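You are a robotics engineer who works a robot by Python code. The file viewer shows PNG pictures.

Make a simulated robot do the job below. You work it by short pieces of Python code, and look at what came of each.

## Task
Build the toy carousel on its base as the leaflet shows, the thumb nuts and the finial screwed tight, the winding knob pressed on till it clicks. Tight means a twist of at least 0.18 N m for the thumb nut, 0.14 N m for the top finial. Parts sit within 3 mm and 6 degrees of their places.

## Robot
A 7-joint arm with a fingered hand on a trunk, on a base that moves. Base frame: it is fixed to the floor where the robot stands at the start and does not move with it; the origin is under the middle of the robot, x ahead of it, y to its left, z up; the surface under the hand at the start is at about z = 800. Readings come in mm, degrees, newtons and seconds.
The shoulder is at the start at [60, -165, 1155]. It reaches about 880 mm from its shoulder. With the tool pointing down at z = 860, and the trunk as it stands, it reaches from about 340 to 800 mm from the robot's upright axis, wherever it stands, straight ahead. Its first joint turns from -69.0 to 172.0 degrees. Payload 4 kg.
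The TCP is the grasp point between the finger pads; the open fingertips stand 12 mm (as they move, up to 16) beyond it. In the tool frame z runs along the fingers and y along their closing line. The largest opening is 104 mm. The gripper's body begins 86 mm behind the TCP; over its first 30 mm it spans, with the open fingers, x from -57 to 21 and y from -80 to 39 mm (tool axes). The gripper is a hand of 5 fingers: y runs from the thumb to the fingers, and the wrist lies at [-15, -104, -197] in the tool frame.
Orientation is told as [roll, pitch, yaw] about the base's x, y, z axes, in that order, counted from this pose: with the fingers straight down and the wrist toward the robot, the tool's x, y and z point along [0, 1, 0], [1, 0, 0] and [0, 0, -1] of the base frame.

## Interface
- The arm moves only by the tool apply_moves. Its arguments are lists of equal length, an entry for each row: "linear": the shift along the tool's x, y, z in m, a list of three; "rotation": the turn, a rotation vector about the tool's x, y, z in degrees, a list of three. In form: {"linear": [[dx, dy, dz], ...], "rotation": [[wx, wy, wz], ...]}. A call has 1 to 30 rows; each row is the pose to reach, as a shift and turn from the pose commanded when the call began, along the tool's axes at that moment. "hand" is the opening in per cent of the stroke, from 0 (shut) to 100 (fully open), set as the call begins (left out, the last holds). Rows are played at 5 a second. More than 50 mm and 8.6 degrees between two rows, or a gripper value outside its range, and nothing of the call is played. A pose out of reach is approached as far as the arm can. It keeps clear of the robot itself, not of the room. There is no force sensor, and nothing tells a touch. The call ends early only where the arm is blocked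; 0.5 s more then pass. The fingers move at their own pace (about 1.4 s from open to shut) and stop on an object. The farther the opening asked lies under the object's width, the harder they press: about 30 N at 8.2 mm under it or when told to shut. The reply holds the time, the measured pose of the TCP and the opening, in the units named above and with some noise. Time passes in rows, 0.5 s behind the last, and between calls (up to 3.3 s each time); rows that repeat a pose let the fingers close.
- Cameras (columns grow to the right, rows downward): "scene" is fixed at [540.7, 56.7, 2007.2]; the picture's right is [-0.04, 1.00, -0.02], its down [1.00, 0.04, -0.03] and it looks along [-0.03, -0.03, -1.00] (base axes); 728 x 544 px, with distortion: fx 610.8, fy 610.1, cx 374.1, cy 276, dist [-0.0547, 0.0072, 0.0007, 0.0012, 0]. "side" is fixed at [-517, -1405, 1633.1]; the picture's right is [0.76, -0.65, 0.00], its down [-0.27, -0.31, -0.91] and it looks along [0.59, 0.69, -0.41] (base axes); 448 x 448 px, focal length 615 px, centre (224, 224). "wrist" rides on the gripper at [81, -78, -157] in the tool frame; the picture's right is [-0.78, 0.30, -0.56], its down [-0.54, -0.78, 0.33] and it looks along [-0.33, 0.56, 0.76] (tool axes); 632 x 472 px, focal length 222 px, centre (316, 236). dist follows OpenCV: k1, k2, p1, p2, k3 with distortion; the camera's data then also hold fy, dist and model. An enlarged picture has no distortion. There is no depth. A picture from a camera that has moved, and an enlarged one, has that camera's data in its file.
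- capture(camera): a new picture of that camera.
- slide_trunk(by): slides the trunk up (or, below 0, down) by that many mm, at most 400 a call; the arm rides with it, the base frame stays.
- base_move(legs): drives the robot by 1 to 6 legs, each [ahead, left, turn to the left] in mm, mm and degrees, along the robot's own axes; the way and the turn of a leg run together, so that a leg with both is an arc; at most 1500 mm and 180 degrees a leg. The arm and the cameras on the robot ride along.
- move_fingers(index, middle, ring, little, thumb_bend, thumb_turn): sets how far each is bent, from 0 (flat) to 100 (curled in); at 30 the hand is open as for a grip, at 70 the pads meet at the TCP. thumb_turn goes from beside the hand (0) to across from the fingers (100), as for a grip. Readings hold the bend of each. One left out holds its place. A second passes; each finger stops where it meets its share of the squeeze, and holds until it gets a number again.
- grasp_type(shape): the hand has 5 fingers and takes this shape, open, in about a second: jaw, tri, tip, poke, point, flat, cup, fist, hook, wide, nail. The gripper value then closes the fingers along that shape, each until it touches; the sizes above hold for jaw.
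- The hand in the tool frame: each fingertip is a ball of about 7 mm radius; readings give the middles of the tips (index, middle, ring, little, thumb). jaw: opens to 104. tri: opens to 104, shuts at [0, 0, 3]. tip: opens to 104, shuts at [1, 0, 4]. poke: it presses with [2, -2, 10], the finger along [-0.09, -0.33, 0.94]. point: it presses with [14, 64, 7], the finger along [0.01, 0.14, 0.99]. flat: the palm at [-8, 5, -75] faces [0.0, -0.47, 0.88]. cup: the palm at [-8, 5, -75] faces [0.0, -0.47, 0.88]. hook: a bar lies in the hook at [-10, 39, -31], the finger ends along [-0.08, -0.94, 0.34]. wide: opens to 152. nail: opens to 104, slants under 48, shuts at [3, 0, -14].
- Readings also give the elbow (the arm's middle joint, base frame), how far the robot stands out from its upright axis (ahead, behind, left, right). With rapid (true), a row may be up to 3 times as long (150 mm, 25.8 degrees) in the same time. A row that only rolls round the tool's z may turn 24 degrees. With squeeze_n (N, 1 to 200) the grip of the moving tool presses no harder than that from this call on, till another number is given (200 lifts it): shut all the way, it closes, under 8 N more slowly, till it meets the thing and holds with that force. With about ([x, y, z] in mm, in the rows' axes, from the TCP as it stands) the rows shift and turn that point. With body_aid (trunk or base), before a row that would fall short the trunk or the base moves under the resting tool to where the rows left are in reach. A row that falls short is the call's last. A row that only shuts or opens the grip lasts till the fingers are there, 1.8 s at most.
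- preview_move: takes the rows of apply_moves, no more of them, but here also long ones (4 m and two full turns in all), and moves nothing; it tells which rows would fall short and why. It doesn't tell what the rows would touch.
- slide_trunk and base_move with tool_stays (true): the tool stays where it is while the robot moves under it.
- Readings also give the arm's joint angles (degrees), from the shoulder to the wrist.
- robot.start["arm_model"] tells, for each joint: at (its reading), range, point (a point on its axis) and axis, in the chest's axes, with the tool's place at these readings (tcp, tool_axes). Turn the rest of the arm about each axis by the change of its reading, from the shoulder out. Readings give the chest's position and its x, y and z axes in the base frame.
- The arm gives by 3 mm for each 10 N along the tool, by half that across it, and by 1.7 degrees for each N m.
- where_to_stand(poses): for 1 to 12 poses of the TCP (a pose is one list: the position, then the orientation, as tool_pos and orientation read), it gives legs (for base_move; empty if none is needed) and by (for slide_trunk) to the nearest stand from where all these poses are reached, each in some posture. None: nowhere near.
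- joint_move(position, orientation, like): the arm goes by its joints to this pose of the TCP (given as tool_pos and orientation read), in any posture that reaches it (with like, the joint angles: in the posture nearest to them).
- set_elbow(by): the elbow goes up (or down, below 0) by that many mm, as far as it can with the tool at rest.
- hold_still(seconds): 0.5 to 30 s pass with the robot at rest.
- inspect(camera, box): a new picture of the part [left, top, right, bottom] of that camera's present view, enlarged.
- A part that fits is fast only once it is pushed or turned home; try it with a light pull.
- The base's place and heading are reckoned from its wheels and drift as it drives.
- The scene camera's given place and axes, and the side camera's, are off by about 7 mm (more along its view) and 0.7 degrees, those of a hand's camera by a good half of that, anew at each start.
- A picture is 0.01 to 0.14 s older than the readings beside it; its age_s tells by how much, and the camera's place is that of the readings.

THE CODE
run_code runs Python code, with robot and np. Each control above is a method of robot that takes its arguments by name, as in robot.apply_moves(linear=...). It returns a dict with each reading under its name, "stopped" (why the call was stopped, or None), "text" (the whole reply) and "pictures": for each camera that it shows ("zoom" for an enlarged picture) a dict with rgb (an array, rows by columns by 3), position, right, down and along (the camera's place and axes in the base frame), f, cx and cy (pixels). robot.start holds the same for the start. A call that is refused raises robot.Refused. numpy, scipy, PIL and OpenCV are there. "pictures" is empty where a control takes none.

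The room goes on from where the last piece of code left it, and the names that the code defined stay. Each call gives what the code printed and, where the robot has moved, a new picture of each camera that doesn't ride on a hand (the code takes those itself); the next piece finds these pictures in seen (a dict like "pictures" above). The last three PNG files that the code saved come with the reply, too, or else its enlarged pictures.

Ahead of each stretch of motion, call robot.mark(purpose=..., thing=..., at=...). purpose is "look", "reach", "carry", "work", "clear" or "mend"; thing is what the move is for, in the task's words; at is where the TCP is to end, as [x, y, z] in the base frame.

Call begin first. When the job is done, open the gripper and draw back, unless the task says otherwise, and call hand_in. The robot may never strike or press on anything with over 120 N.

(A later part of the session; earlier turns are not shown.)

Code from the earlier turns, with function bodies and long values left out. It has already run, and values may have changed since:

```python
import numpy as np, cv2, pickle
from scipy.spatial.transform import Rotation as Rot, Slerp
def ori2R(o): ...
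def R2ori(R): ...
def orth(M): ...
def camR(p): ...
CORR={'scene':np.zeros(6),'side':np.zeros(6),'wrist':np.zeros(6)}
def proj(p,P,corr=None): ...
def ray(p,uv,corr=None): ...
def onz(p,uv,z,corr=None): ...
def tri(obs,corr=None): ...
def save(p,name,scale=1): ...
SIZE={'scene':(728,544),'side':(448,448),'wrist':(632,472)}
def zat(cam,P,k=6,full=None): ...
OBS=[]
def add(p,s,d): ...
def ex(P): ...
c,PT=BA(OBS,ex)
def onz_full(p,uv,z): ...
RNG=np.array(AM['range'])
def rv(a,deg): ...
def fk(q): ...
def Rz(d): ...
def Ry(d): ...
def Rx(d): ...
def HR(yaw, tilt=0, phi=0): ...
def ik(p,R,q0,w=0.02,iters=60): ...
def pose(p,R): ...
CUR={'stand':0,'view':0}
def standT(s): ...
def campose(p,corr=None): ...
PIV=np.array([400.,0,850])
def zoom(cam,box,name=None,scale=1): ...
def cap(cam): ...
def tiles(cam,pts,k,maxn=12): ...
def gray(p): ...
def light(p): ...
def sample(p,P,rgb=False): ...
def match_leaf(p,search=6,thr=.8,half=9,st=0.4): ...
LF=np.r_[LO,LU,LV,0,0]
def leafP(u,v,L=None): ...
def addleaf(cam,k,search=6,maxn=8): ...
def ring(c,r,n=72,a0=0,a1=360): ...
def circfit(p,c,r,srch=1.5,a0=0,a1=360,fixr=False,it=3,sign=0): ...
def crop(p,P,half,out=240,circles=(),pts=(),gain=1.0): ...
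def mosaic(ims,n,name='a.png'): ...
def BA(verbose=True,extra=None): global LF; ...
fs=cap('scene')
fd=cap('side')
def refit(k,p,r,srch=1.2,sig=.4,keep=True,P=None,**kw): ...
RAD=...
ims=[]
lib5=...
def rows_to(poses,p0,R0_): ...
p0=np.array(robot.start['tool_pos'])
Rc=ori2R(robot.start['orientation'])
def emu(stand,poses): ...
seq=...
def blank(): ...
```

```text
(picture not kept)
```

```python
lib6=r'''
_t,_R,_P,_A=fk(np.zeros(7)); SH=_P[1].copy(); WR_T=_R.T@(_P[5]-_t); RZ0=_R
_q4=np.arange(2,144.1,.5); _W=np.array([fk([0,0,0,a,0,0,0])[2][5]-SH for a in _q4]); _D=np.linalg.norm(_W,axis=1); _i=_D.argmax(); _E=_P[3]-SH
def frame(a,b):
    a=a/np.linalg.norm(a); b=b-a*(a@b); b=b/np.linalg.norm(b); return np.array([a,b,np.cross(a,b)]).T
def wrap(a): return (np.asarray(a)+180)%360-180
def aik(p,R,sw):
    # chest frame; sw: swivel, 0 = elbow down, 90 = elbow out to the right, 180 = up. family with q2<90; both wrist flips
    w=p+R@WR_T-SH; d=np.linalg.norm(w)
    if d>_D[_i] or d<_D[-1]: return []
    q4=np.interp(-d,-_D[_i:],_q4[_i:]); w0=np.array([np.interp(q4,_q4,_W[:,k]) for k in range(3)]); u=w/d
    e=rv(u,-sw)@np.array([0,0,-1.]); Rs=frame(w,e)@frame(w0,np.array([-1,0,0.])*0+np.cross([0,-1,0],-w0)).T
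    a=Rot.from_matrix(Rs).as_euler('YXZ',degrees=True); q1,q2,q3=-a
    Rw=(Rs@Ry(-q4)).T@R@RZ0.T; b=-Rot.from_matrix(Rw).as_euler('ZYZ',degrees=True)
    return [np.array([q1,q2,q3,q4,*b]),np.array([q1,q2,q3,q4,wrap(b[0]+180),-b[1],wrap(b[2]+180)])]
def margin(q): return np.minimum(q-RNG[:,0],RNG[:,1]-q)
def tochest(st,p,R):
    x,y,h,z=st; T=Rz(-h); return T@(np.array(p,float)-[x,y,z]),T@R
def fromchest(st,P):
    x,y,h,z=st; return np.asarray(P)@Rz(h).T+[x,y,z]
'''
open('lib6.py','w').write(lib6); exec(lib6)
print(WR_T,_D[_i],_D[-1],_q4[_i])
for sw in (0,60,90,120):
    for q in aik(np.array([473,-220,-200.]),HR(0),sw): t,R,P,A=fk(q); print(sw,q,t,R2ori(R),P[3])
blank()
```

```text
[ -15.05 -104.46 -197.21] 661.1188855603082 242.64501832443105 7.0
0 [  27.27    6.15   11.75  129.35    9.42 -120.77   -5.81] [ 473.09 -219.53 -199.8 ] [-0.04  0.    0.1 ] [ 230.79 -202.93 -290.22]
0 [  27.27    6.15   11.75  129.35 -170.58  120.77  174.19] [ 473.05 -219.39 -199.8 ] [-0.03  0.01  0.1 ] [ 230.79 -202.93 -290.22]
60 [ 32.57  58.12 -22.19 129.35  49.23 -91.73  43.88] [ 472.99 -220.09 -200.03] [-0.03 -0.    0.11] [ 174.22 -446.67 -145.2 ]
60 [  32.57   58.12  -22.19  129.35 -130.77   91.73 -136.12] [ 472.88 -220.03 -200.09] [-0.04  0.01  0.1 ] [ 174.22 -446.67 -145.2 ]
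90 [ 88.74  74.84 -89.39 129.35  57.95 -69.22  60.43] [ 472.98 -220.39 -199.94] [-0.03 -0.    0.11] [ 166.55 -484.41   -0.59]
90 [  88.74   74.84  -89.39  129.35 -122.05   69.22 -119.57] [ 472.87 -220.36 -200.  ] [-0.03  0.01  0.1 ] [ 166.55 -484.41   -0.59]
120 [ 145.97   58.44 -157.64  129.35   60.13  -45.2    77.25] [ 473.   -220.55 -199.62] [-0.02  0.    0.11] [ 176.78 -446.77  143.97]
120 [ 145.97   58.44 -157.64  129.35 -119.87   45.2  -102.75] [ 472.89 -220.56 -199.69] [-0.03  0.01  0.11] [ 176.78 -446.77  143.97]
at 0 s; pictures: a.png
```

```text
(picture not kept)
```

```python
K1=dict(green=([624,390,826],HR(10,28)),top=([313,41,1005],HR(0,28)),low=([313,41,830],HR(0,28)),orP=([480,360,815],HR(-10)),orange=([271,39,820],HR(-65,8)),white=([233,38,828],HR(-30)),white2=([233,38,870],HR(-30)),sp1=([554,446,815],HR(5)),sp3=([605,277,815],HR(5)),F=([400,44,825],HR(-75)),R=([280,-39,860],HR(0)),L=([274,117,860],HR(-30)),deck=([355,-321,832],HR(-20,28)),decktop=([313,41,995],HR(-20,28)))
def swr(st,p,R):
    pc,Rc_=tochest(st,p,R); ok=[]
    for sw in range(20,150,10):
        s=aik(pc,Rc_,sw)
        if s and margin(s[0])[[0,1,2,5]].min()>6 and s[0][3]<138 and s[0][3]>25:
            P=fk(s[0])[2]
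            if P[3][2]+st[3]>930 and (P[5][0]>170 or P[5][1]<-170): ok.append(sw)
    return ok
res=[]
for x in (-120,-80,-40,0):
  for y in (150,220,290,360):
    for h in (0,20,40):
      for z in (1100,1155,1230):
        st=(x,y,h,z); n=[]
        for k,v in K1.items():
            n.append(len(swr(st,*v)))
            if n[-1]==0: break
        if n[-1]: res.append((min(n),sum(n),st,n))
for r in sorted(res,reverse=True)[:14]: print(r)
blank()
```

```text
at 0 s; pictures: a.png
```

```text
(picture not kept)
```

```python
print(list(K1))
for st in [(-80,290,0,1155),(-80,290,0,1230),(-40,290,0,1230),(-120,290,0,1155),(-120,330,0,1200),(-100,220,20,1200),(-60,330,20,1230),(-60,150,0,1230),(0,330,20,1230),(-40,400,0,1200)]:
    print(st,[ (lambda o:f'{o[0]}-{o[-1]}' if o else 'X%d'%np.linalg.norm((lambda pc,R:pc+R@WR_T-SH)(*tochest(st,*v))))(swr(st,*v)) for v in K1.values()])
blank()
```

```text
['green', 'top', 'low', 'orP', 'orange', 'white', 'white2', 'sp1', 'sp3', 'F', 'R', 'L', 'deck', 'decktop']
(-80, 290, 0, 1155) ['20-130', '40-80', '60-100', '50-140', 'X254', 'X210', 'X187', '20-140', '30-130', '90-120', '60-80', 'X222', '20-110', 'X251']
(-80, 290, 0, 1230) ['20-130', '30-80', '40-120', '20-130', '40-110', 'X263', 'X232', '20-130', '20-130', '80-120', '40-90', 'X264', '20-140', 'X260']
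(-40, 290, 0, 1230) ['20-130', '30-80', '40-110', '30-130', '30-110', 'X241', 'X207', '20-130', '20-130', '80-120', '40-90', 'X235', '20-140', 'X230']
(-120, 290, 0, 1155) ['20-130', '40-80', '60-100', '50-140', '80-110', 'X241', 'X221', '20-140', '20-130', '90-120', '60-90', 'X258', '20-120', '40-80']
(-120, 330, 0, 1200) ['20-130', '30-80', '50-110', '30-130', '50-110', '50-110', 'X254', '20-130', '20-130', '70-120', '50-90', '50-110', 'X652', '40-80']
(-100, 220, 20, 1200) ['20-130', 'X252', '50-80', '40-130', 'X260', 'X215', 'X183', '20-130', '20-130', '90-120', 'X261', 'X229', '20-80', 'X205']
(-60, 330, 20, 1230) ['20-130', '30-60', '40-80', '40-120', 'X270', 'X252', 'X220', '20-130', '20-130', '60-110', '40-70', 'X218', '20-140', 'X264']
(-60, 150, 0, 1230) ['X653', 'X224', '40-120', '20-110', '100-110', 'X262', 'X230', 'X663', '20-130', '90-130', 'X251', '100-130', '30-110', 'X193']
(0, 330, 20, 1230) ['30-130', '30-60', '40-70', '40-120', 'X245', 'X239', 'X204', '30-130', '30-120', '70-110', '40-70', 'X190', '20-100', 'X241']
(-40, 400, 0, 1200) ['20-130', '30-70', '50-90', '50-130', '50-110', 'X265', 'X239', '30-130', '30-130', '50-120', '50-80', 'X228', 'X685', '40-70']
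at 0 s; pictures: a.png
```

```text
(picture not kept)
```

```python
K1['green']=([624,390,826],HR(20,28)); K1['deck']=([355,-321,832],HR(-25,28)); K1['decktop']=([313,41,995],HR(-25,28)); K1['L']=([274,117,860],HR(0)); K1['white2']=([233,38,860],HR(-45))
res=[]
for x in (-190,-160,-130):
  for y in (220,260,300,340):
    for h in (-15,0,15):
      for z in (1155,1200,1240):
        st=(x,y,h,z); d=[np.linalg.norm((lambda pc,R:pc+R@WR_T-SH)(*tochest(st,*v))) for v in K1.values()]
        if min(d)>268 and max(d)<648:
            n=[len(swr(st,*v)) for v in K1.values()]; res.append((min(n),sum(n),st,round(min(d)),round(max(d)),n))
for r in sorted(res,reverse=True)[:14]: print(r)
blank()
```

```text
at 0 s; pictures: a.png
```

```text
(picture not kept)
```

```python
Wp={k:np.array(v[0])+v[1]@WR_T for k,v in K1.items()}
for k,v in Wp.items(): print(k,v.round(0),end='; ')
g=np.stack(np.meshgrid(np.arange(-200,200,10),np.arange(-200,300,10),np.arange(1050,1400,10),indexing='ij'),-1).reshape(-1,3)
for ex_ in ([],['deck'],['deck','decktop']):
    A=np.array([v for k,v in Wp.items() if k not in ex_]); d=np.linalg.norm(g[:,None]-A[None],axis=2); m=np.minimum(d.min(1)-243,(661-d.max(1)))
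    i=np.argsort(-m)[:4]; print(); print(ex_,[(g[j].tolist(),round(m[j])) for j in i])
blank()
```

```text
green [562. 255. 993.]; top [ 209.  -65. 1172.]; low [209. -65. 997.]; orP [ 375.  363. 1012.]; orange [ 188.  116. 1013.]; white [ 135.   77. 1025.]; white2 [ 148.  101. 1057.]; sp1 [ 451.  422. 1012.]; sp3 [ 502.  253. 1012.]; F [ 358.  141. 1022.]; R [ 176.  -54. 1057.]; L [ 170.  102. 1057.]; deck [ 216. -373.  999.]; decktop [ 174.  -11. 1162.]; 
[] [([90, 110, 1390], 27), ([100, 110, 1390], 25), ([120, 120, 1390], 25), ([90, 120, 1380], 25)]

['deck'] [([190, 290, 1380], 123), ([190, 290, 1370], 123), ([180, 290, 1370], 122), ([190, 280, 1380], 121)]

['deck', 'decktop'] [([190, 280, 1380], 124), ([190, 290, 1380], 123), ([190, 290, 1370], 123), ([180, 290, 1370], 122)]
at 0 s; pictures: a.png
```

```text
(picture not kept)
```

```python
lib7=r'''
def seg(a,b,r0,r1=None,n=None):
    a=np.array(a,float);b=np.array(b,float); r1=r0 if r1 is None else r1; n=n or max(2,int(np.linalg.norm(b-a)/(0.6*min(r0,r1)))+1)
    return [[*(a+(b-a)*s),r0+(r1-r0)*s] for s in np.linspace(0,1,n)]
HAX=np.array([0,-.603,-.7975])
BODY=np.array(seg([10,24,-68],[0,-40,-108],14,19)+seg([-10,26,-68],[-15,-40,-110],14,20)+seg([-28,24,-69],[-30,-40,-108],14,19)+seg([-45,14,-76],[-40,-38,-106],12,18)+seg(WR_T-HAX*85,WR_T-HAX*35,30,34)+seg([8,-80,-170],[80,-82,-166],9)+[[85,-85,-167,22]])
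def fingers(open_):
    y=open_/2+7; f=seg([2,y,3],[8,y*.6+26,-30],8,10)+seg([8,y*.6+26,-30],[12,26,-66],10,11)+seg([0,-y,3],[2,-y*.7-18,-30],8,11)+seg([2,-y*.7-18,-30],[5,-42,-85],11,17)
    return np.array(f)
CURL=np.array(sum([seg([x,26,-66+dz],[x,26,-23+dz],10)+seg([x,26,-23+dz],[x+2,-5,-28+dz],10,8) for x,dz in((-10,0),(-28,-2),(-46,-12))],[]))
def spheres(p,R,open_=20,extra=None):
    S=np.vstack([BODY,fingers(open_),CURL]+([extra] if extra is not None else [])); return np.c_[S[:,:3]@R.T+p,S[:,3]]
def armspheres(st,q):
    t,R,P,A=fk(q); W=P[5]; E=P[3]; u=(E-W)/np.linalg.norm(E-W)
    S=np.array(seg(W-A[5]*14,W+A[5]*14,41,n=3)+seg(W+u*40,W+u*85,40,36)+seg(W+u*85,E,28,34)+[[*E,62]]+seg(E,SH,42))
    return np.c_[fromchest(st,S[:,:3]),S[:,3]]
def d_leaf(S):
    u=LF[3:6]/np.linalg.norm(LF[3:6]); v=LF[6:9]/np.linalg.norm(LF[6:9]); n=np.cross(u,v); n*=-np.sign(n[0]); q=S[:,:3]-LF[:3]
    a=np.c_[np.maximum(np.maximum(-(q@u),q@u-421),0),np.maximum(np.maximum(-(q@v),q@v-303),0),np.maximum(np.maximum(q@n,-(q@n)-4),0)]
    return (np.linalg.norm(a,axis=1)-S[:,3]).min()
def d_wall(S): return (WALL-0.0431*S[:,1]-S[:,0]-S[:,3]).min()
WALL=780.
def d_pole(S,top,r):
    return (np.hypot(np.linalg.norm(S[:,:2]-top[:2],axis=1),np.maximum(S[:,2]-top[2],0))-S[:,3]-r).min()
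'''
open('lib7.py','w').write(lib7); exec(lib7)
ST=(-108,335,0,1155); q0=np.array(robot.start['joint angles'])
for tgt in ([560,390,950],[590,390,900]):
  for sw in (50,70,90,110):
    q1=aik(*tochest(ST,tgt,HR(20,28)),sw)[0]; out=[]
    for s in np.linspace(0,1,11):
        q=q0+(q1-q0)*s; t,R,P,A=fk(q); t=fromchest(ST,t); S=np.vstack([spheres(t,R,104),armspheres(ST,q)]); out.append([*t,d_leaf(S),d_pole(S,PT['spin'],3),(S[:,2]-S[:,3]).min()])
    out=np.array(out); print(tgt,sw,q1.round(0),out[:,3:].min(0).round(0),out[[3,5,7],:3].round(0).tolist())
blank()
```

```text
[560, 390, 950] 50 [ 63.  19. -49.  73.  65. -66.  27.] [-10.  25. 918.] [[406.0, -45.0, 1102.0], [455.0, -35.0, 1010.0], [522.0, 91.0, 941.0]]
[560, 390, 950] 70 [ 74.  25. -69.  73.  79. -54.  31.] [-10.  53. 922.] [[404.0, -38.0, 1095.0], [457.0, -14.0, 1006.0], [523.0, 119.0, 947.0]]
[560, 390, 950] 90 [ 86.  27. -91.  73.  94. -42.  32.] [  2.  74. 922.] [[403.0, -29.0, 1086.0], [459.0, 14.0, 1000.0], [522.0, 159.0, 950.0]]
[560, 390, 950] 110 [  99.   25. -113.   73.  114.  -30.   27.] [ 15.  72. 918.] [[401.0, -14.0, 1074.0], [461.0, 57.0, 993.0], [515.0, 216.0, 951.0]]
[590, 390, 900] 50 [ 63.  15. -50.  61.  67. -59.  18.] [-17.  11. 874.] [[417.0, -66.0, 1101.0], [471.0, -62.0, 991.0], [545.0, 73.0, 904.0]]
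[590, 390, 900] 70 [ 71.  20. -70.  61.  82. -49.  22.] [-14.  30. 872.] [[414.0, -57.0, 1089.0], [471.0, -37.0, 981.0], [543.0, 106.0, 903.0]]
[590, 390, 900] 90 [ 82.  21. -91.  61. 100. -39.  21.] [-15.  39. 867.] [[411.0, -46.0, 1075.0], [472.0, -5.0, 968.0], [539.0, 148.0, 900.0]]
[590, 390, 900] 110 [  92.   20. -112.   61.  123.  -29.   15.] [-10.  43. 857.] [[408.0, -29.0, 1059.0], [470.0, 39.0, 955.0], [529.0, 203.0, 895.0]]
at 0 s; pictures: a.png
```

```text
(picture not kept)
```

```python
for tgt in ([500,360,1040],[480,380,1020],[520,380,1080],[470,380,980]):
  for sw in (80,100):
    q1=aik(*tochest(ST,tgt,HR(20,28)),sw)[0]; out=[]
    for s in np.linspace(0,1,21):
        q=q0+(q1-q0)*s; t,R,P,A=fk(q); t=fromchest(ST,t); S=np.vstack([spheres(t,R,104),armspheres(ST,q)]); out.append([*t,d_leaf(S),d_pole(S,PT['spin'],3),(S[:,2]-S[:,3]).min()])
    out=np.array(out); print(tgt,sw,q1.round(0),out[:,3:].min(0).round(0),out[[6,10,14],:3].round(0).tolist())
blank()
```

```text
[500, 360, 1040] 80 [ 87.  37. -77.  91.  87. -56.  43.] [  65.   88. 1010.] [[384.0, -8.0, 1109.0], [426.0, 25.0, 1054.0], [477.0, 144.0, 1027.0]]
[500, 360, 1040] 100 [ 104.   37. -102.   91.  101.  -42.   41.] [  78.   93. 1012.] [[383.0, 1.0, 1104.0], [431.0, 56.0, 1054.0], [477.0, 189.0, 1036.0]]
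[480, 380, 1020] 80 [ 84.  36. -77.  95.  81. -55.  49.] [ 67.  79. 997.] [[382.0, -1.0, 1101.0], [422.0, 37.0, 1044.0], [468.0, 160.0, 1015.0]]
[480, 380, 1020] 100 [ 102.   37. -102.   95.   94.  -40.   50.] [  81.   88. 1004.] [[383.0, 6.0, 1098.0], [428.0, 67.0, 1046.0], [469.0, 205.0, 1027.0]]
[520, 380, 1080] 80 [ 92.  31. -77.  83.  90. -59.  41.] [  57.  106. 1020.] [[389.0, -16.0, 1118.0], [439.0, 21.0, 1065.0], [498.0, 150.0, 1048.0]]
[520, 380, 1080] 100 [ 107.   32. -100.   83.  106.  -45.   39.] [  71.  107. 1027.] [[389.0, -5.0, 1111.0], [443.0, 53.0, 1064.0], [495.0, 196.0, 1055.0]]
[470, 380, 980] 80 [ 80.  38. -78.  98.  77. -52.  50.] [ 61.  63. 968.] [[382.0, -0.0, 1091.0], [418.0, 38.0, 1026.0], [461.0, 159.0, 988.0]]
[470, 380, 980] 100 [  98.   38. -103.   98.   87.  -37.   53.] [ 73.  74. 969.] [[383.0, 6.0, 1088.0], [426.0, 66.0, 1029.0], [464.0, 204.0, 1000.0]]
at 0 s; pictures: a.png
```

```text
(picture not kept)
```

```python
lib8=r'''
LOG=[]; S={}
def toworld(p,R):
    Rs,ts=standT(CORR.get(('stand',CUR['stand']),np.zeros(6))); return Rs@(np.asarray(p,float)-PIV)+PIV+ts,Rs@R
def tobel(p,R):
    Rs,ts=standT(CORR.get(('stand',CUR['stand']),np.zeros(6))); return Rs.T@(np.asarray(p,float)-PIV-ts)+PIV,Rs.T@R
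def took(r,reset=False,quiet=False):
    CUR['view']+=1; S['r']={k:v for k,v in r.items() if k!='pictures'}; S['m']=(np.array(r['tool_pos'],float),ori2R(r['orientation']))
    if reset: S['cmd']=S['m']
    w=cap('wrist'); S['w']=w; LOG.append(dict(view=CUR['view'],stand=CUR['stand'],r=S['r'],cmd=S['cmd'],cam=light(w)))
    if not quiet:
        p,R=meas(); e=S['m'][0]-S['cmd'][0]; a=np.degrees(Rot.from_matrix(S['m'][1]@S['cmd'][1].T).as_rotvec())
        print('t',r['t'],'p',p.round(1),'err',e.round(1),a.round(1),'w',r['grip_width'],'q',np.round(r['joint angles']).astype(int).tolist(),'STOP '+str(r['stopped']) if r['stopped'] else '')
    return r
def meas(): return toworld(*S['m'])
def cmd(): return toworld(*S['cmd'])
def stand_now():
    r=S['r']; c,Rc=toworld(r['chest position'],np.array(r['chest axes']).T); return (c[0],c[1],np.degrees(np.arctan2(Rc[1,0],Rc[0,0])),c[2])
def mark(purpose,thing,at): robot.mark(purpose=purpose,thing=thing,at=[round(float(x),1) for x in tobel(at,np.eye(3))[0]])
def ang(Ra,Rb): return np.degrees(Rot.from_matrix(Ra.T@Rb).magnitude())
def plan(wps,blend=40,acc=16,start=None,rotstep=8.0):
    # wps: (p,R or None,step mm per row); returns row poses (world)
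    p0,R0_=start or cmd(); P=[np.array(p0,float)]; Rs=[R0_]; V=[]
    for w in wps: P.append(np.array(w[0],float)); Rs.append(w[1] if w[1] is not None else Rs[-1]); V.append(w[2] if len(w)>2 else 46)
    n=len(V); L=[max(np.linalg.norm(P[i+1]-P[i]),ang(Rs[i],Rs[i+1])*3,1e-6) for i in range(n)]; cum=np.r_[0,np.cumsum(L)]
    sl=Slerp(cum,Rot.from_matrix(np.array(Rs))); P=np.array(P); lin=lambda s:np.array([np.interp(s,cum,P[:,k]) for k in range(3)]).T
    s=np.linspace(0,cum[-1],int(max(cum[-1]/.5,20))+1); Q=lin(s); RR=sl(np.clip(s,0,cum[-1]))
    for i in range(1,n):
        bl=blend[i-1] if hasattr(blend,'__len__') else blend
        b=min(bl,L[i-1]*.5,L[i]*.5)
        if b<=0: continue
        m=np.abs(s-cum[i])<b; u=((s[m]-cum[i])/(2*b)+.5)[:,None]; Q[m]=(1-u)**2*lin(cum[i]-b)+2*u*(1-u)*P[i]+u**2*lin(cum[i]+b)
    ds=s[1]-s[0]; dp=np.linalg.norm(np.diff(Q,axis=0),axis=1)/ds+1e-9; da=np.degrees((RR[:-1].inv()*RR[1:]).magnitude())/ds+1e-9
    v=np.minimum(np.minimum(np.array(V)[np.clip(np.searchsorted(cum,s[:-1]+ds/2)-1,0,n-1)]/dp,rotstep/da),60.); v=np.r_[v,v[-1]]; v[0]=min(v[0],acc*.3); v[-1]=min(v[-1],acc*.25)
    for i in range(1,len(v)): v[i]=min(v[i],np.sqrt(v[i-1]**2+2*acc*ds))
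    for i in range(len(v)-2,-1,-1): v[i]=min(v[i],np.sqrt(v[i+1]**2+2*acc*ds))
    T=np.r_[0,np.cumsum(2*ds/(v[:-1]+v[1:]))]; N=int(np.ceil(T[-1])); sk=np.interp(np.arange(1,N+1)*T[-1]/N,T,s)
    return [(np.array([np.interp(x,s,Q[:,k]) for k in range(3)]),sl(min(x,cum[-1])).as_matrix()) for x in sk]
def prev(rows):
    ps=[tobel(*x) for x in rows[:30]]; return robot.preview_move(**rows_to(ps,*S['cmd']))['text'].split('\nfingertips')[0]
def clear(rows,open_=30,extra=None):
    o=np.array([[d_leaf(X),d_wall(X),d_pole(X,PT['spin'],3),(X[:,2]-X[:,3]).min()] for X in (spheres(p,R,open_,extra) for p,R in rows)])
    return dict(zip(['leaf','wall','spin','low'],o.min(0).round(0).tolist()))
def play(rows,hand=None,squeeze=None,quiet=False,check=True,**kw):
    while rows:
        n=len(rows) if len(rows)<=30 else min(30,len(rows)-6); part,rows=rows[:n],rows[n:]
        if check:
            t=prev(part)
            if 'fall short' in t and 'no row' not in t.lower(): raise RuntimeError(t)
        ps=[tobel(*x) for x in part]; a=rows_to(ps,*S['cmd']); a.update(kw)
        if hand is not None: a['hand']=float(hand); hand=None
        if squeeze is not None: a['squeeze_n']=squeeze; squeeze=None
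        r=robot.apply_moves(**a); S['cmd']=ps[-1]; took(r,quiet=quiet and not r['stopped'])
        if r['stopped']: print(r['text']); S['cmd']=S['m']; raise RuntimeError('stopped')
    return r
def go(wps,hand=None,squeeze=None,blend=40,acc=16,**kw): return play(plan(wps,blend,acc),hand,squeeze,**kw)
def grip(hand,squeeze=None,n=1): return play([cmd()]*n,hand,squeeze,check=False)
def pct(w): return float(np.clip(w/104*100,0,100))
'''
open('lib8.py','w').write(lib8); exec(lib8)
S['cmd']=(p0,Rc)
mark('reach','green gear',[480,380,1020])
r=robot.base_move(legs=[[-107,335,0]]); CUR['stand']=1; took(r,True); print(r['text'])
r=robot.grasp_type(shape='tip'); took(r,True); print(r['text'])
print(addleaf('wrist',3,search=10))
w=cap('wrist'); save(w,'a.png',1.3)
```

```text
t 2.7 p [ 368.4  108.1 1125.6] err [0. 0. 0.] [0. 0. 0.] w 103.8 q [-10, 129, 25, 122, 100, -54, 52] 
t: 2.7
tool_pos: [368.4, 108.1, 1125.6]
orientation: [-0.1, 0.1, 0.3]
grip_width: 103.8
shape: jaw
bend: [30.0, 30.0, 30.0, 30.0, 30.0, 97.0]
fingertips: [[6.2, 58.2, 2.5], [-11.1, 58.2, 4.3], [-28.2, 59.0, -0.1], [-43.3, 56.8, -18.9], [-0.3, -58.5, 2.1]]
joint angles: [-9.5, 129.0, 25.0, 121.5, 100.3, -53.6, 51.9]
elbow: [13.8, -95.6, 1369.7]
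trunk travel left (down, up): [-650.0, 260.0]
robot x, y, heading: [-103.7, 323.5, 0.1]
stands out: [549.0, 240.0, 240.0, 509.0]
chest position: [-103.8, 323.2, 1154.8]
chest axes: [[1.0, 0.0021, -0.0014], [-0.0021, 1.0, 0.0027], [0.0014, -0.0027, 1.0]]
t 3.6 p [ 368.5  107.7 1125.5] err [0. 0. 0.] [0. 0. 0.] w 103.5 q [-10, 129, 25, 122, 100, -54, 52] 
t: 3.6
tool_pos: [368.5, 107.7, 1125.5]
orientation: [0.0, 0.1, 0.2]
grip_width: 103.5
shape: tip
bend: [31.0, 92.0, 94.0, 93.0, 30.0, 97.0]
fingertips: [[0.0, 58.0, 2.8], [-9.1, -3.0, -44.7], [-25.4, -7.5, -53.0], [-36.3, -8.7, -56.4], [-0.3, -58.5, 2.1]]
joint angles: [-9.5, 129.0, 25.0, 121.5, 100.3, -53.6, 51.9]
elbow: [9.2, -95.2, 1367.4]
trunk travel left (down, up): [-650.0, 260.0]
robot x, y, heading: [-103.8, 323.8, 0.1]
stands out: [540.0, 240.0, 240.0, 509.0]
chest position: [-103.8, 323.1, 1154.8]
chest axes: [[1.0, 0.0022, -0.0015], [-0.0022, 1.0, 0.003], [0.0015, -0.003, 1.0]]
51
at 4 s; pictures: scene, side, a.png
```

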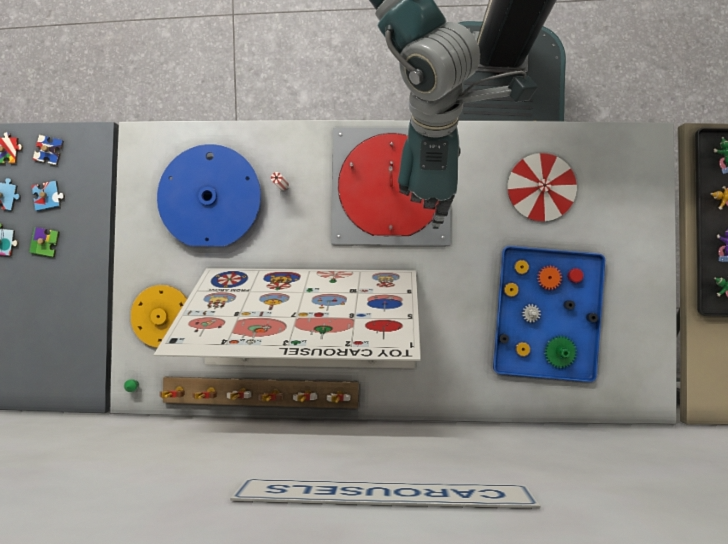

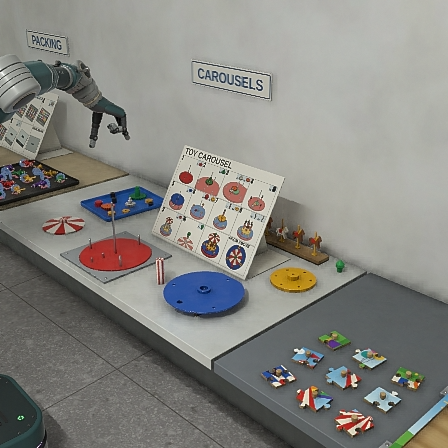

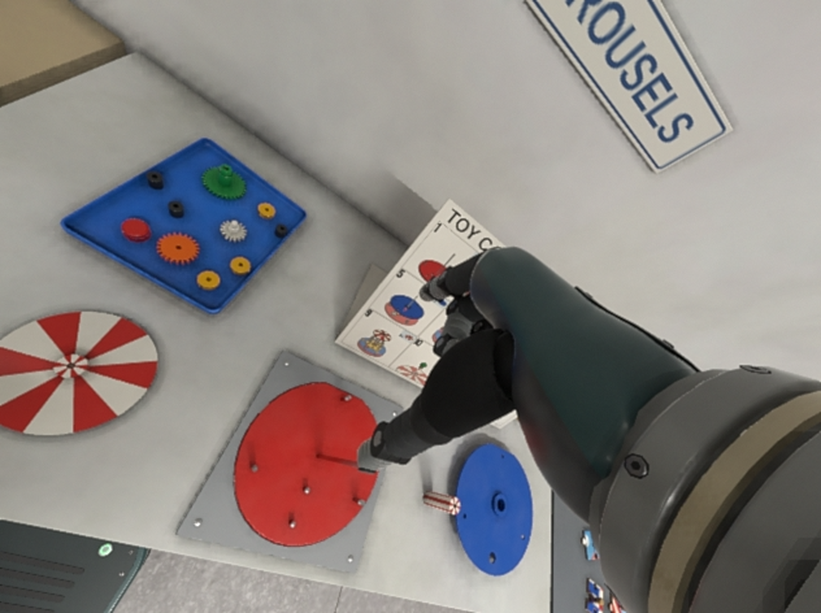

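```python
lib9=r'''
def occluded(p,P,open_=None,pad=2):
    t,R=campose(p); X=spheres(*meas(),S['r']['grip_width'] if open_ is None else open_); X=X[np.linalg.norm(X[:,:3]-t,axis=1)>45]
    d=np.asarray(P)-t; L=np.linalg.norm(d); d=d/L; a=np.clip((X[:,:3]-t)@d,0,L); return (np.linalg.norm(X[:,:3]-t-a[:,None]*d,axis=1)-X[:,3]).min()<pad
def marks(cam='wrist',keys=None,srch=1.5,qmin=.7,show=None,sig=.5):
    f=cap(cam); W,H=SIZE[cam]; t,R=campose(f); zs=[]; ims=[]; out={}
    for k in keys or list(STATIC):
        P=PT[k]; r=STATIC[k]
        if ((P-t)@R)[2]<30: continue
        uv=proj(f,P)
        if not(8<uv[0]<W-8 and 8<uv[1]<H-8) or occluded(f,P): continue
        if (t-P)[2]/np.linalg.norm(t-P)<.35: continue
        z=None
        for zz in zs:
            u=proj(zz,ring(P,r+4,8))
            if u.min()>2 and u[:,0].max()<W-2 and u[:,1].max()<H-2: z=zz
        if z is None: z=zat(cam,P,6,f); zs.append(z)
        c,rr,q=circfit(z,P,r,srch,fixr=True,it=4); ims.append(crop(z,c,r*2.2,110,circles=[(c,r)]))
        out[k]=((c-P)[:2].round(1).tolist(),round(q,2))
        if q>=qmin:
            OBS[:]=[o for o in OBS if not(o[0]==k and o[1]['cam']==cam and o[1].get('view',0)==z['view'])]; OBS.append((k,light(z),proj(z,c),sig))
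    if show and ims: mosaic(ims,10,show)
    return out
'''
open('lib9.py','w').write(lib9); exec(lib9)
STATIC=dict(green=3.39,orange=3.34,sp1=3.35,sp2=3.35,sp3=3.35,n1=3.32,n2=3.32,n3=3.32,col=3.42,plat=3.42,dL=3.9,dF=3.9,dR=3.9)
BA(); print(marks(srch=2.5,show='a.png')); 
print(marks('scene',['dR','dL','dF'])); BA()
for l in LOG: 
    p,R=np.array(l['r']['tool_pos']),ori2R(l['r']['orientation']); print(R.T@(l['cam']['position']-p), np.degrees(Rot.from_matrix(R.T@camR(l['cam'])).as_rotvec()))
ST=stand_now(); print(ST)
tp,tR=np.array([480,380,1020.]),HR(20,28); q1=aik(*tochest(ST,tp,tR),90)[0]; pb,Rb=tobel(tp,tR)
r=robot.joint_move(position=pb.tolist(),orientation=R2ori(Rb).tolist(),like=q1.tolist()); S['cmd']=(pb,Rb); took(r); print(r['text'])
save(S['w'],'b.png',1.2)
```

```text
rms 0.5 it 4
scene [ 6.11 -2.69 -6.86  0.42 -0.65 -0.76]
side [-3.68  1.62  4.65  0.39  0.33 -0.05]
wrist [ 2.07  0.14  2.58  0.08 -0.43  0.  ]
('stand', 1) [-2.06  7.43 -0.57 -0.01 -0.    0.25]
{'green': ([1.3, -0.0], 0.86), 'orange': ([0.9, 0.2], 1.0), 'sp1': ([1.1, 0.2], 1.0), 'sp2': ([1.0, 0.1], 1.0), 'sp3': ([0.6, -0.2], 1.0), 'n1': ([0.6, 0.2], 1.0), 'n2': ([0.5, 0.0], 0.99), 'n3': ([0.7, -0.1], 0.97), 'col': ([-0.4, 0.7], 0.89), 'dL': ([-0.6, 0.6], 0.64), 'dR': ([-1.4, 0.2], 0.68)}
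{'dR': ([0.2, 0.8], 0.63), 'dL': ([-0.0, 0.0], 0.94), 'dF': ([-0.1, -0.1], 0.94)}
rms 0.5 it 2
scene [ 6.29 -2.48 -6.73  0.44 -0.67 -0.76]
side [-3.64  1.92  4.88  0.4   0.33 -0.05]
wrist [ 2.13  0.15  2.4   0.06 -0.42 -0.01]
('stand', 1) [-1.8   7.08 -0.55 -0.01  0.    0.37]
[  80.13  -77.66 -159.2 ] [-38.51  38.51 143.9 ]
[  80.17  -77.7  -159.16] [-38.52  38.52 143.83]
(np.float64(-107.63562317389507), np.float64(326.992817239721), np.float64(0.49235057628439266), np.float64(1154.2309656217603))
t 8.4 p [ 479.9  380.9 1020.2] err [-0.1  0.9  0.2] [-0.1  0.2 -0.2] w 103.9 q [92, 37, -87, 96, 84, -50, 52] 
t: 8.4
tool_pos: [484.1, 373.3, 1020.8]
orientation: [28.0, 0.2, 19.4]
grip_width: 103.9
shape: tip
bend: [30.0, 93.0, 95.0, 96.0, 30.0, 97.0]
fingertips: [[0.0, 58.4, 2.0], [-7.9, -3.1, -45.9], [-24.8, -6.6, -55.3], [-36.4, -7.8, -62.3], [-0.5, -60.3, 1.8]]
joint angles: [92.3, 36.9, -86.9, 96.4, 84.4, -49.7, 52.5]
elbow: [239.3, -24.9, 1163.4]
trunk travel left (down, up): [-650.0, 260.0]
robot x, y, heading: [-103.7, 323.8, 0.1]
stands out: [653.0, 240.0, 240.0, 423.0]
chest position: [-101.8, 325.2, 1152.3]
chest axes: [[1.0, 0.0021, -0.003], [-0.0021, 1.0, 0.0022], [0.003, -0.0022, 1.0]]
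at 8 s; pictures: scene, side, a.png, b.png
```

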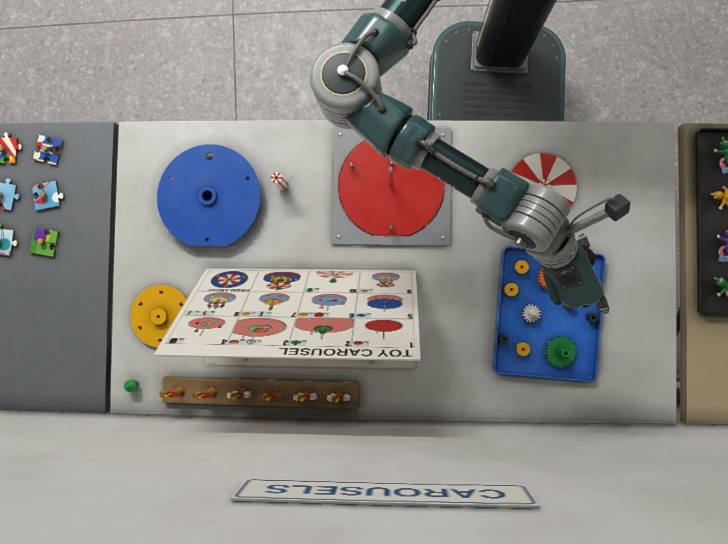

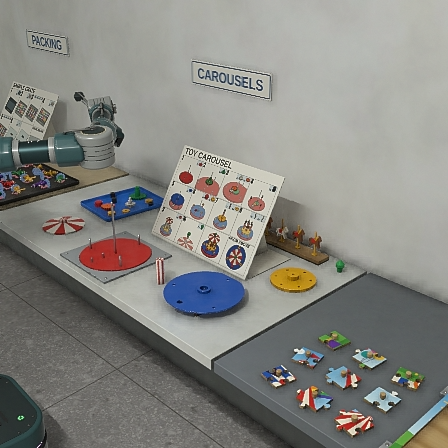

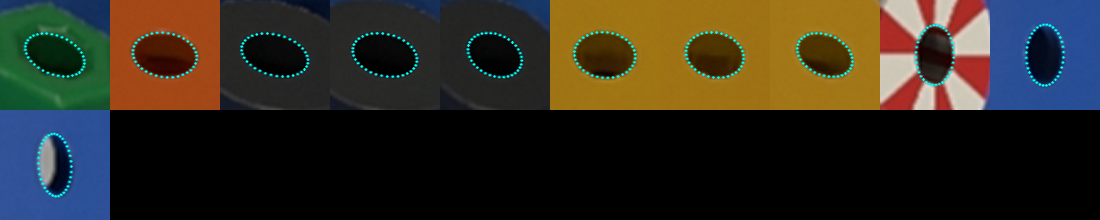

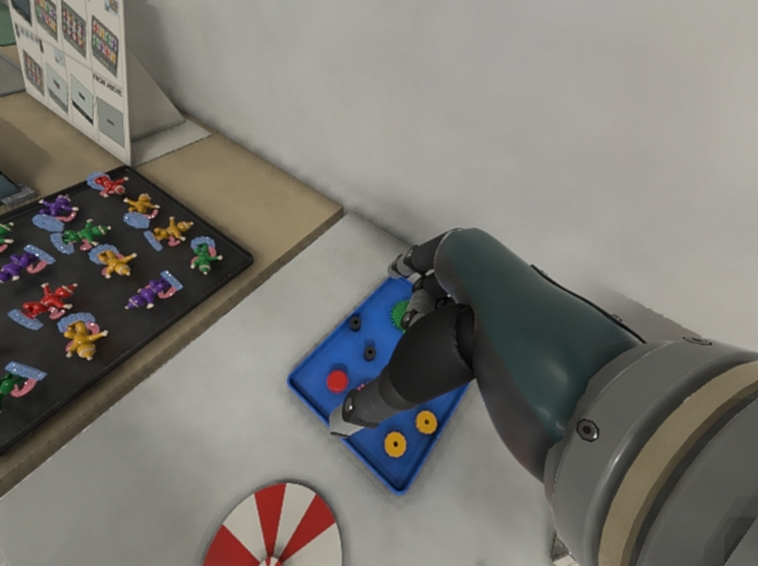

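```python
def camoff(l):
    p,R=np.array(l['r']['tool_pos']),ori2R(l['r']['orientation']); return np.r_[R.T@(l['cam']['position']-p), np.degrees(Rot.from_matrix(R.T@camR(l['cam'])).as_rotvec())]
print(camoff(LOG[-1]))
w0=robot.start['pictures']['wrist']; print(camoff(dict(r=robot.start,cam=w0)))
print(marks(keys=['sp1','sp2','n1','n2'],srch=3,show='a.png'))
BA(2)
zs_=zat('side',meas()[0]+[-40,-30,60],6); save(zs_,'b.png',1.6)
for v in (0,2,3):
    print(v,[(o[0],(proj(o[1],PT[o[0]])-o[2]).round(1).tolist()) for o in OBS if o[1]['cam']=='wrist' and o[1].get('view',0)==v and o[0] in PT])
```

```text
[  79.94  -78.63 -157.31  -38.63   38.56  143.54]
[  81.11  -79.13 -155.12  -38.67   38.45  143.64]
{'sp1': ([-0.8, 0.3], 1.0), 'sp2': ([-0.8, 0.3], 1.0)}
rms 0.5 it 2
scene [ 6.   -3.12 -6.46  0.45 -0.67 -0.81]
side [-2.58  1.26  5.81  0.4   0.28 -0.06]
wrist [ 2.49  0.44  1.89  0.08 -0.44 -0.06]
('stand', 1) [-1.94  6.65 -0.54 -0.01  0.    0.35]
('view', 0) [ 0.02 -0.03  0.32 -0.01 -0.02  0.  ]
('view', 2) [-0.03  0.   -0.33  0.02  0.04  0.01]
('view', 3) [ 0.03 -0.    0.01 -0.   -0.01 -0.  ]
0 [('b3', [0.9, -0.1]), ('col', [0.5, -1.3]), ('dL', [-0.1, -0.0]), ('dF', [0.4, -0.3]), ('dR', [0.2, -0.1]), ('dW', [0.4, 0.5]), ('dhub', [1.3, 0.0]), ('lBL', [0.1, 0.2]), ('lBR', [-0.0, 0.6]), ('plat', [1.0, -0.1]), ('studF', [-1.6, 0.2])]
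2 [('green', [-0.1, 0.1]), ('orange', [0.0, 0.1]), ('sp1', [0.1, 0.1]), ('sp2', [-0.1, 0.0]), ('sp3', [-0.1, -0.1]), ('n1', [-0.0, -0.0]), ('n2', [-0.0, -0.2]), ('n3', [0.0, -0.0]), ('col', [0.1, 0.0])]
3 [('sp1', [0.0, 0.0]), ('sp2', [-0.0, -0.0])]
at 8 s; pictures: a.png, b.png
```

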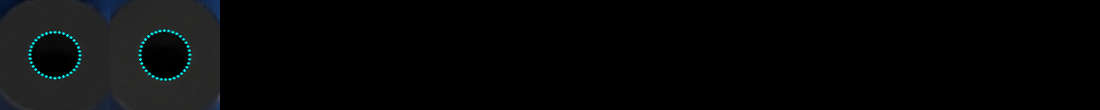

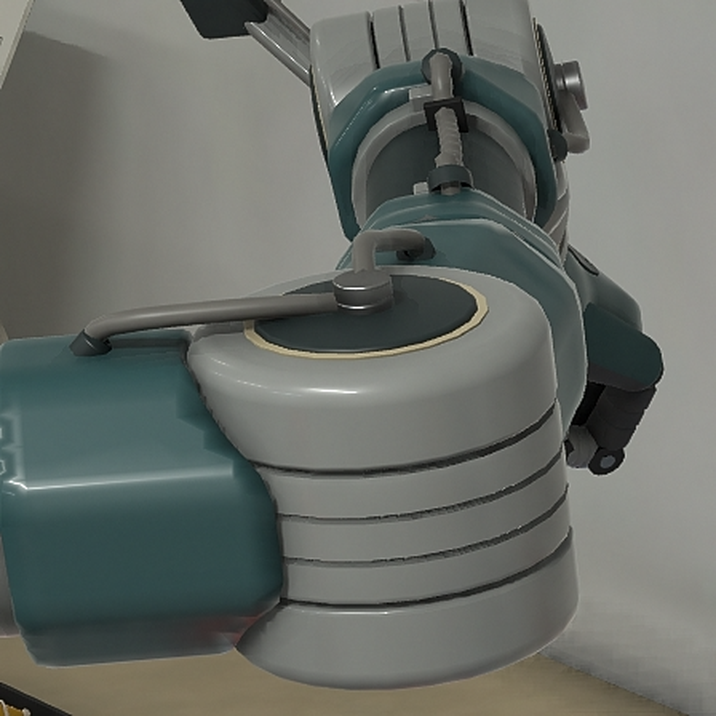

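```python
VSIG=[.9,.9,.9,.12,.12,.12]
PIN=np.array([0,0,5.])
def at(P,R,pin=None): return np.asarray(P,float)-R@(PIN if pin is None else pin)
Rg=HR(20,28); g=PT['green'].copy()
mark('reach','green gear',at([g[0],g[1],825],Rg))
rows=plan([(at([g[0]-10,g[1],915],Rg),Rg),(at([g[0],g[1],860],Rg),Rg,25)]); print(len(rows),prev(rows),clear(rows,46))
play(rows,hand=pct(46),check=False); print(S['r']['fingertips'],camoff(LOG[-1]))
print(marks(srch=3))
z=zat('wrist',meas()[0],2.5); save(z,'a.png',1.4)
z=zat('scene',meas()[0],4); save(z,'b.png',1)
```

```text
8 every row is in reach {'leaf': 137.0, 'wall': 81.0, 'spin': 280.0, 'low': 854.0}
t 10.4 p [623.8 386.6 867.1] err [-0.3 -0.6  2.7] [-0.1  0.2 -0.2] w 45.9 q [76, 14, -82, 46, 98, -42, 11] 
[[0.6, 29.5, 3.8], [-8.4, -3.0, -47.2], [-24.8, -6.6, -55.3], [-35.8, -7.2, -61.6], [0.4, -30.8, 2.9]] [  81.27  -78.38 -156.38  -38.53   38.63  143.57]
{'green': ([-2.2, 1.7], 0.46), 'sp1': ([-1.4, 0.6], 1.0), 'sp2': ([-1.4, 0.4], 1.0), 'sp3': ([-1.5, 0.0], 1.0)}
at 10 s; pictures: scene, side, a.png, b.png
```

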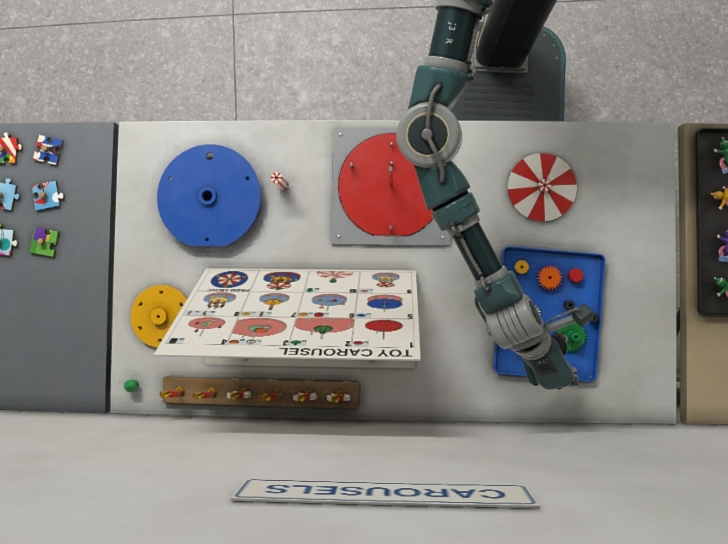

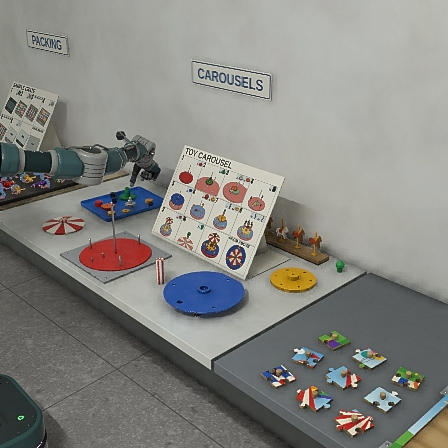

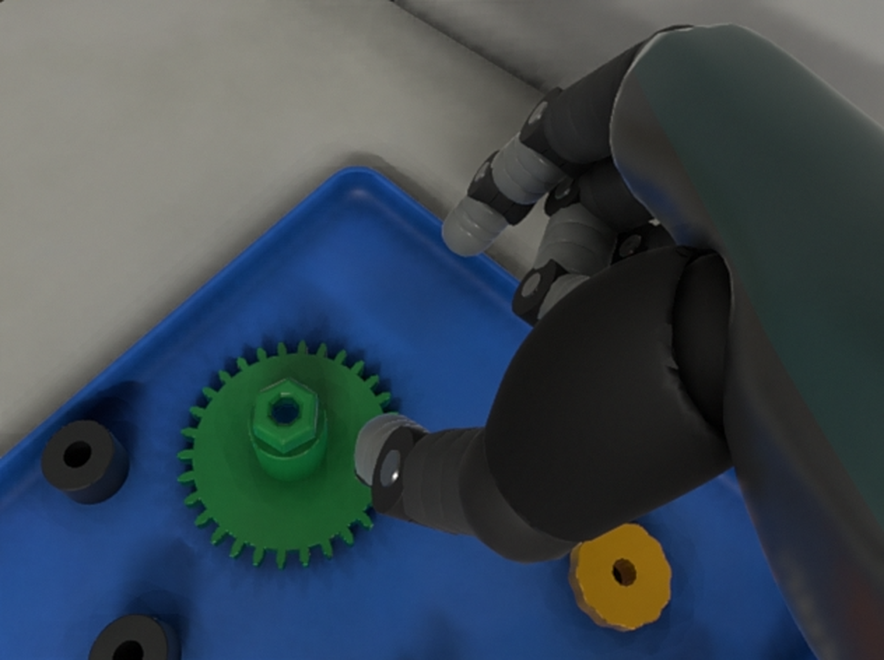

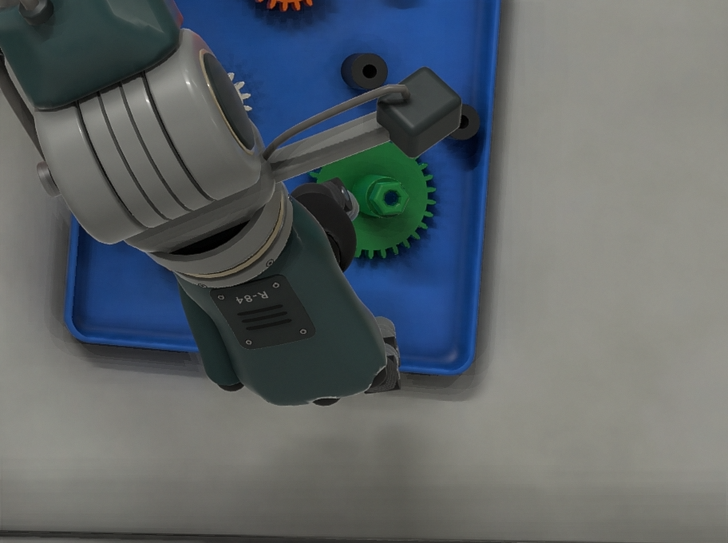

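```python
def forget(k):
    old=k+'_old%d'%CUR['view']
    OBS[:]=[((old,)+tuple(o[1:])) if o[0]==k else o for o in OBS]; PT[old]=PT[k].copy(); STATIC.pop(k,None)
zw=zat('wrist',meas()[0],2.5); zs_=zat('scene',meas()[0],4)
forget('green')
g1=onz(zw,np.array([285,408])/1.4,PT['green'][2]); g2=onz(zs_,np.array([391,198.]),PT['green'][2]); print(g1,g2,PT['green'])
PT['green']=(g1+g2)/2; STATIC['green']=3.39
print(marks(keys=['green'],srch=2.5)); 
fs=cap('scene'); ims=[]
for k in ['green','orange','n1','n2','sp2']:
    p=zat('scene',PT[k],6,fs); c,rr,q=refit(k,p,STATIC[k],srch=2,keep=k=='green',fixr=True); print(k,c-PT[k],q); ims.append(crop(p,c,10,130,circles=[(c,rr)]))
p=zat('wrist',PT['n3'],6); c,rr,q=refit('n3',p,3.32,srch=3,fixr=True); print('n3',c-PT['n3'],q); ims.append(crop(p,c,10,130,circles=[(c,rr)]))
BA(2); print(PT['green']); mosaic(ims,6)
z=zat('wrist',meas()[0],4); ft=np.array(S['r']['fingertips']); 
l=LOG[-1]; Rt=meas()[1]; CAM_T=np.array([80.6,-78.3,-157.]); 
im=z['rgb'].copy()
for f_ in ft[[0,4]]:
    P=meas()[0]+Rt@f_; t,R=campose(z); u=proj(z,P); cv2.circle(im,(int(u[0]),int(u[1])),int(7*z['f']/np.linalg.norm(P-t)),(255,0,0),1)
save(im,'b.png',1.3)
```

```text
[590.46 408.38 843.81] [591.04 407.07 843.81] [623.33 389.48 843.81]
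{'green': ([-0.6, 0.1], 0.92)}
green [ 0.58 -0.34  0.  ] 0.8395061728395061
orange [-0.03 -0.01  0.  ] 1.0
n1 [ 0.05 -0.05  0.  ] 1.0
n2 [ 0.64 -0.95  0.  ] 0.4050632911392405
sp2 [-0.03  0.03  0.  ] 1.0
n3 [-1.34  0.09  0.  ] 1.0
rms 0.5 it 3
scene [ 5.18 -3.76 -5.47  0.46 -0.68 -0.8 ]
side [-3.04 -0.08  8.61  0.4   0.29 -0.06]
wrist [ 2.97  0.72  1.16  0.05 -0.44 -0.07]
('stand', 1) [-1.27  5.57 -0.16 -0.   -0.    0.38]
('view', 0) [ 0.1  -0.19  0.54  0.   -0.04  0.  ]
('view', 2) [-0.19  0.11 -0.55  0.03  0.03 -0.02]
('view', 3) [-0.18  0.06 -0.    0.01  0.02  0.01]
('view', 4) [ 0.38 -0.17 -0.01 -0.02 -0.02  0.04]
[590.38 405.36 846.28]
at 10 s; pictures: a.png, b.png
```

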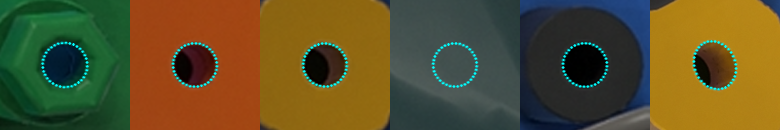

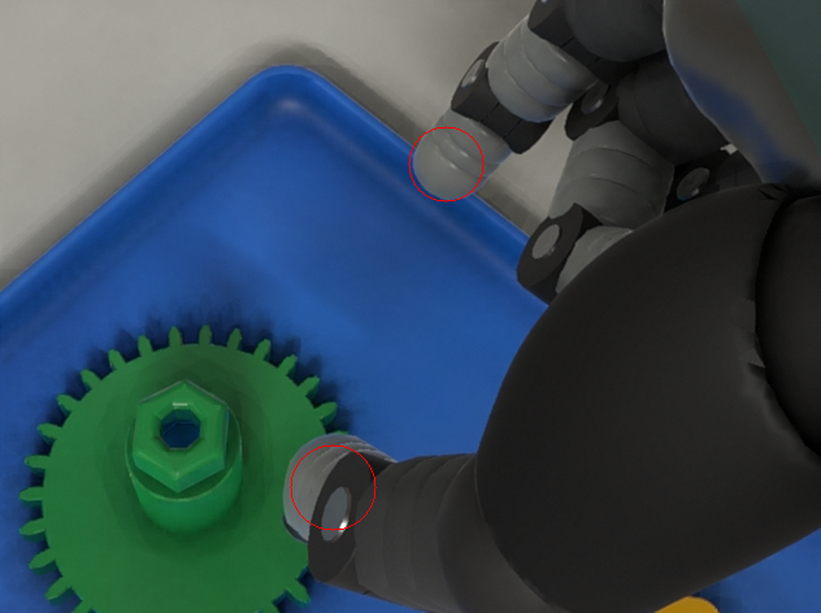

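```python
P=PT['green']; Q=P-[0,0,33]
ims=[crop(zat(c,P-[0,0,15],k),P-[0,0,15],48,420,circles=[(Q,31.5),(P,3.4)],gain=1.3) for c,k in(('side',6),('scene',6),('wrist',3.5))]
mosaic(ims,3)
print({k:PT[k].round(1).tolist() for k in ['n1','n3','sp1','orange','b1','spinfoot','spin','green_old4']})
```

```text
{'n1': [461.1, 302.8, 818.7], 'n3': [621.0, 313.0, 818.7], 'sp1': [551.9, 443.9, 824.5], 'orange': [478.8, 357.5, 820.2], 'b1': [214.7, -67.8, 809.0], 'spinfoot': [313.0, 39.7, 811.8], 'spin': [313.1, 39.9, 974.0], 'green_old4': [622.3, 387.6, 845.8]}
at 10 s; pictures: a.png
```

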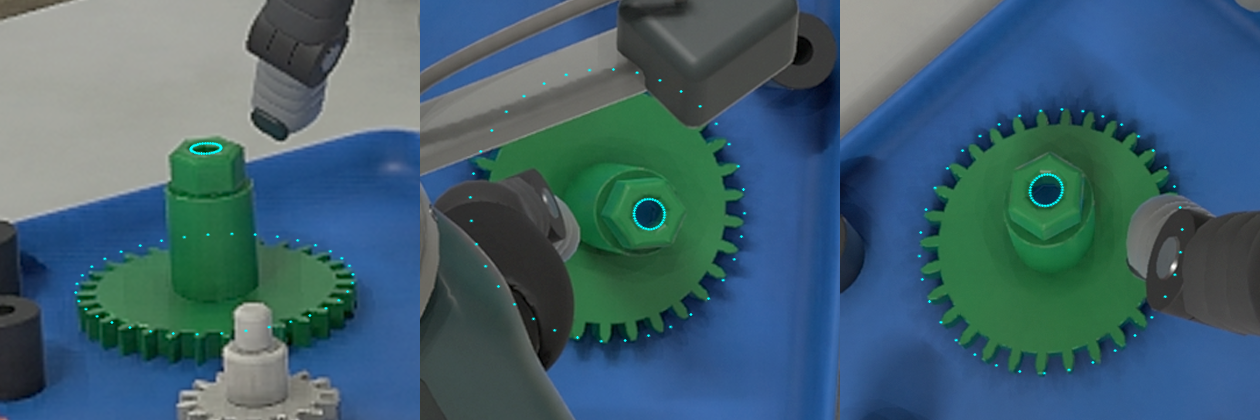

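```python
lib10=r'''
CAMT=np.array([80.8,-78.2,-157.0]); CAMR=Rot.from_rotvec(np.radians([-38.58,38.56,143.66])).as_matrix()
def tool(p=None,corr=None):
    # tool pose in the world from the hand camera's place and this view's correction
    p=p or S['w']; c=dict(corr or CORR); c['wrist']=np.zeros(6); t,R=campose(p,c); Rt=R@CAMR.T; return t-Rt@CAMT,Rt
def ball(p,P,half=16,out=260,r=7,gain=1.3):
    im=crop(p,P,half,out,gain=gain); cv2.circle(im,(out//2,out//2),int(r/half*out/2),(255,0,0),1,cv2.LINE_AA); cv2.drawMarker(im,(out//2,out//2),(255,0,0),cv2.MARKER_CROSS,8,1); return im
'''
open('lib10.py','w').write(lib10); exec(lib10)
tp,tR=tool(); print(tp,meas()[0],cmd()[0])
ft=np.array(S['r']['fingertips']); ims=[]
for i in (0,4):
    for c in ('side','scene','wrist'):
        P=tp+tR@ft[i]; ims.append(ball(zat(c,P,6),P))
mosaic(ims,3)
```

```text
[624.49 386.29 867.3 ] [624.29 385.69 867.52] [624.6  386.32 864.82]
at 10 s; pictures: a.png
```

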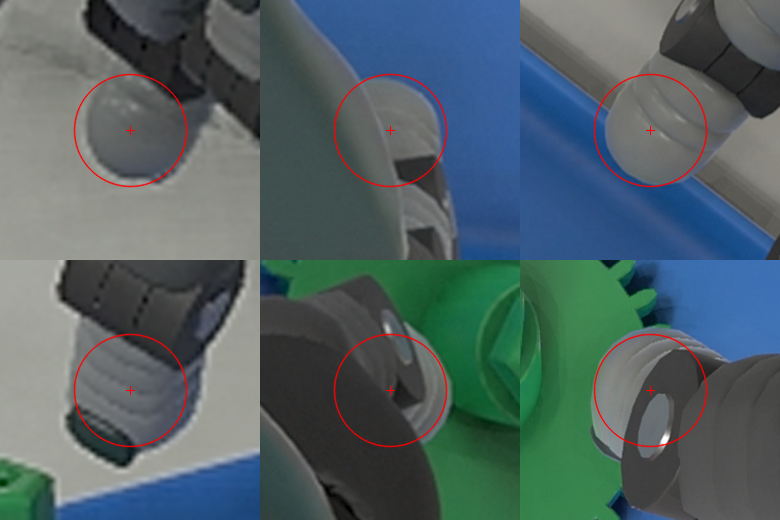

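```python
_ex0=ex
def ex(P): return _ex0(P)+[(P['b1'][2]-809.0)/.3]
lib11=r'''
def bias():
    tp,tR=tool(); cp,cR=cmd(); return tp-cp,tR@cR.T
def fix(p,R,b=None):
    b=b or S.get('bias') or bias(); return np.asarray(p,float)-b[0],b[1].T@R
def setbias(): S['bias']=bias(); return S['bias']
def W(p,R,v=46): return (*fix(p,R),v)
def intool(P): tp,tR=tool(); return tR.T@(np.asarray(P)-tp)
def tips(): tp,tR=tool(); return np.array(S['r']['fingertips'])@tR.T+tp
'''
open('lib11.py','w').write(lib11); exec(lib11)
setbias(); g=PT['green']; PIN=np.array([0.4,0,4.])
mark('reach','green gear',at([g[0],g[1],828.5],Rg))
rows=plan([W(at([g[0],g[1],858],Rg),Rg,20),W(at([g[0],g[1],828.5],Rg),Rg,14)],blend=10); print(len(rows),clear(rows,46))
play(rows); print(marks(keys=['green','sp1','sp2','sp3'],srch=2.5)); print(tips()[[0,4]].mean(0),PT['green'],camoff(LOG[-1]))
z=zat('wrist',tool()[0],4); save(z,'a.png',1)
```

```text
5 {'leaf': 143.0, 'wall': 90.0, 'spin': 302.0, 'low': 819.0}
t 11.8 p [592.1 402.6 827.8] err [ 0.8 -0.7 -1.6] [-0.1 -0.   0.2] w 45.9 q [72, 17, -85, 55, 92, -37, 19] 
{'green': ([-0.1, 0.0], 0.91), 'sp1': ([0.2, -0.2], 1.0), 'sp2': ([0.4, -0.0], 1.0)}
[590.11 404.8  825.77] [590.38 405.36 846.28] [  81.78  -78.4  -157.36  -38.54   38.46  143.68]
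at 12 s; pictures: scene, side, a.png
```

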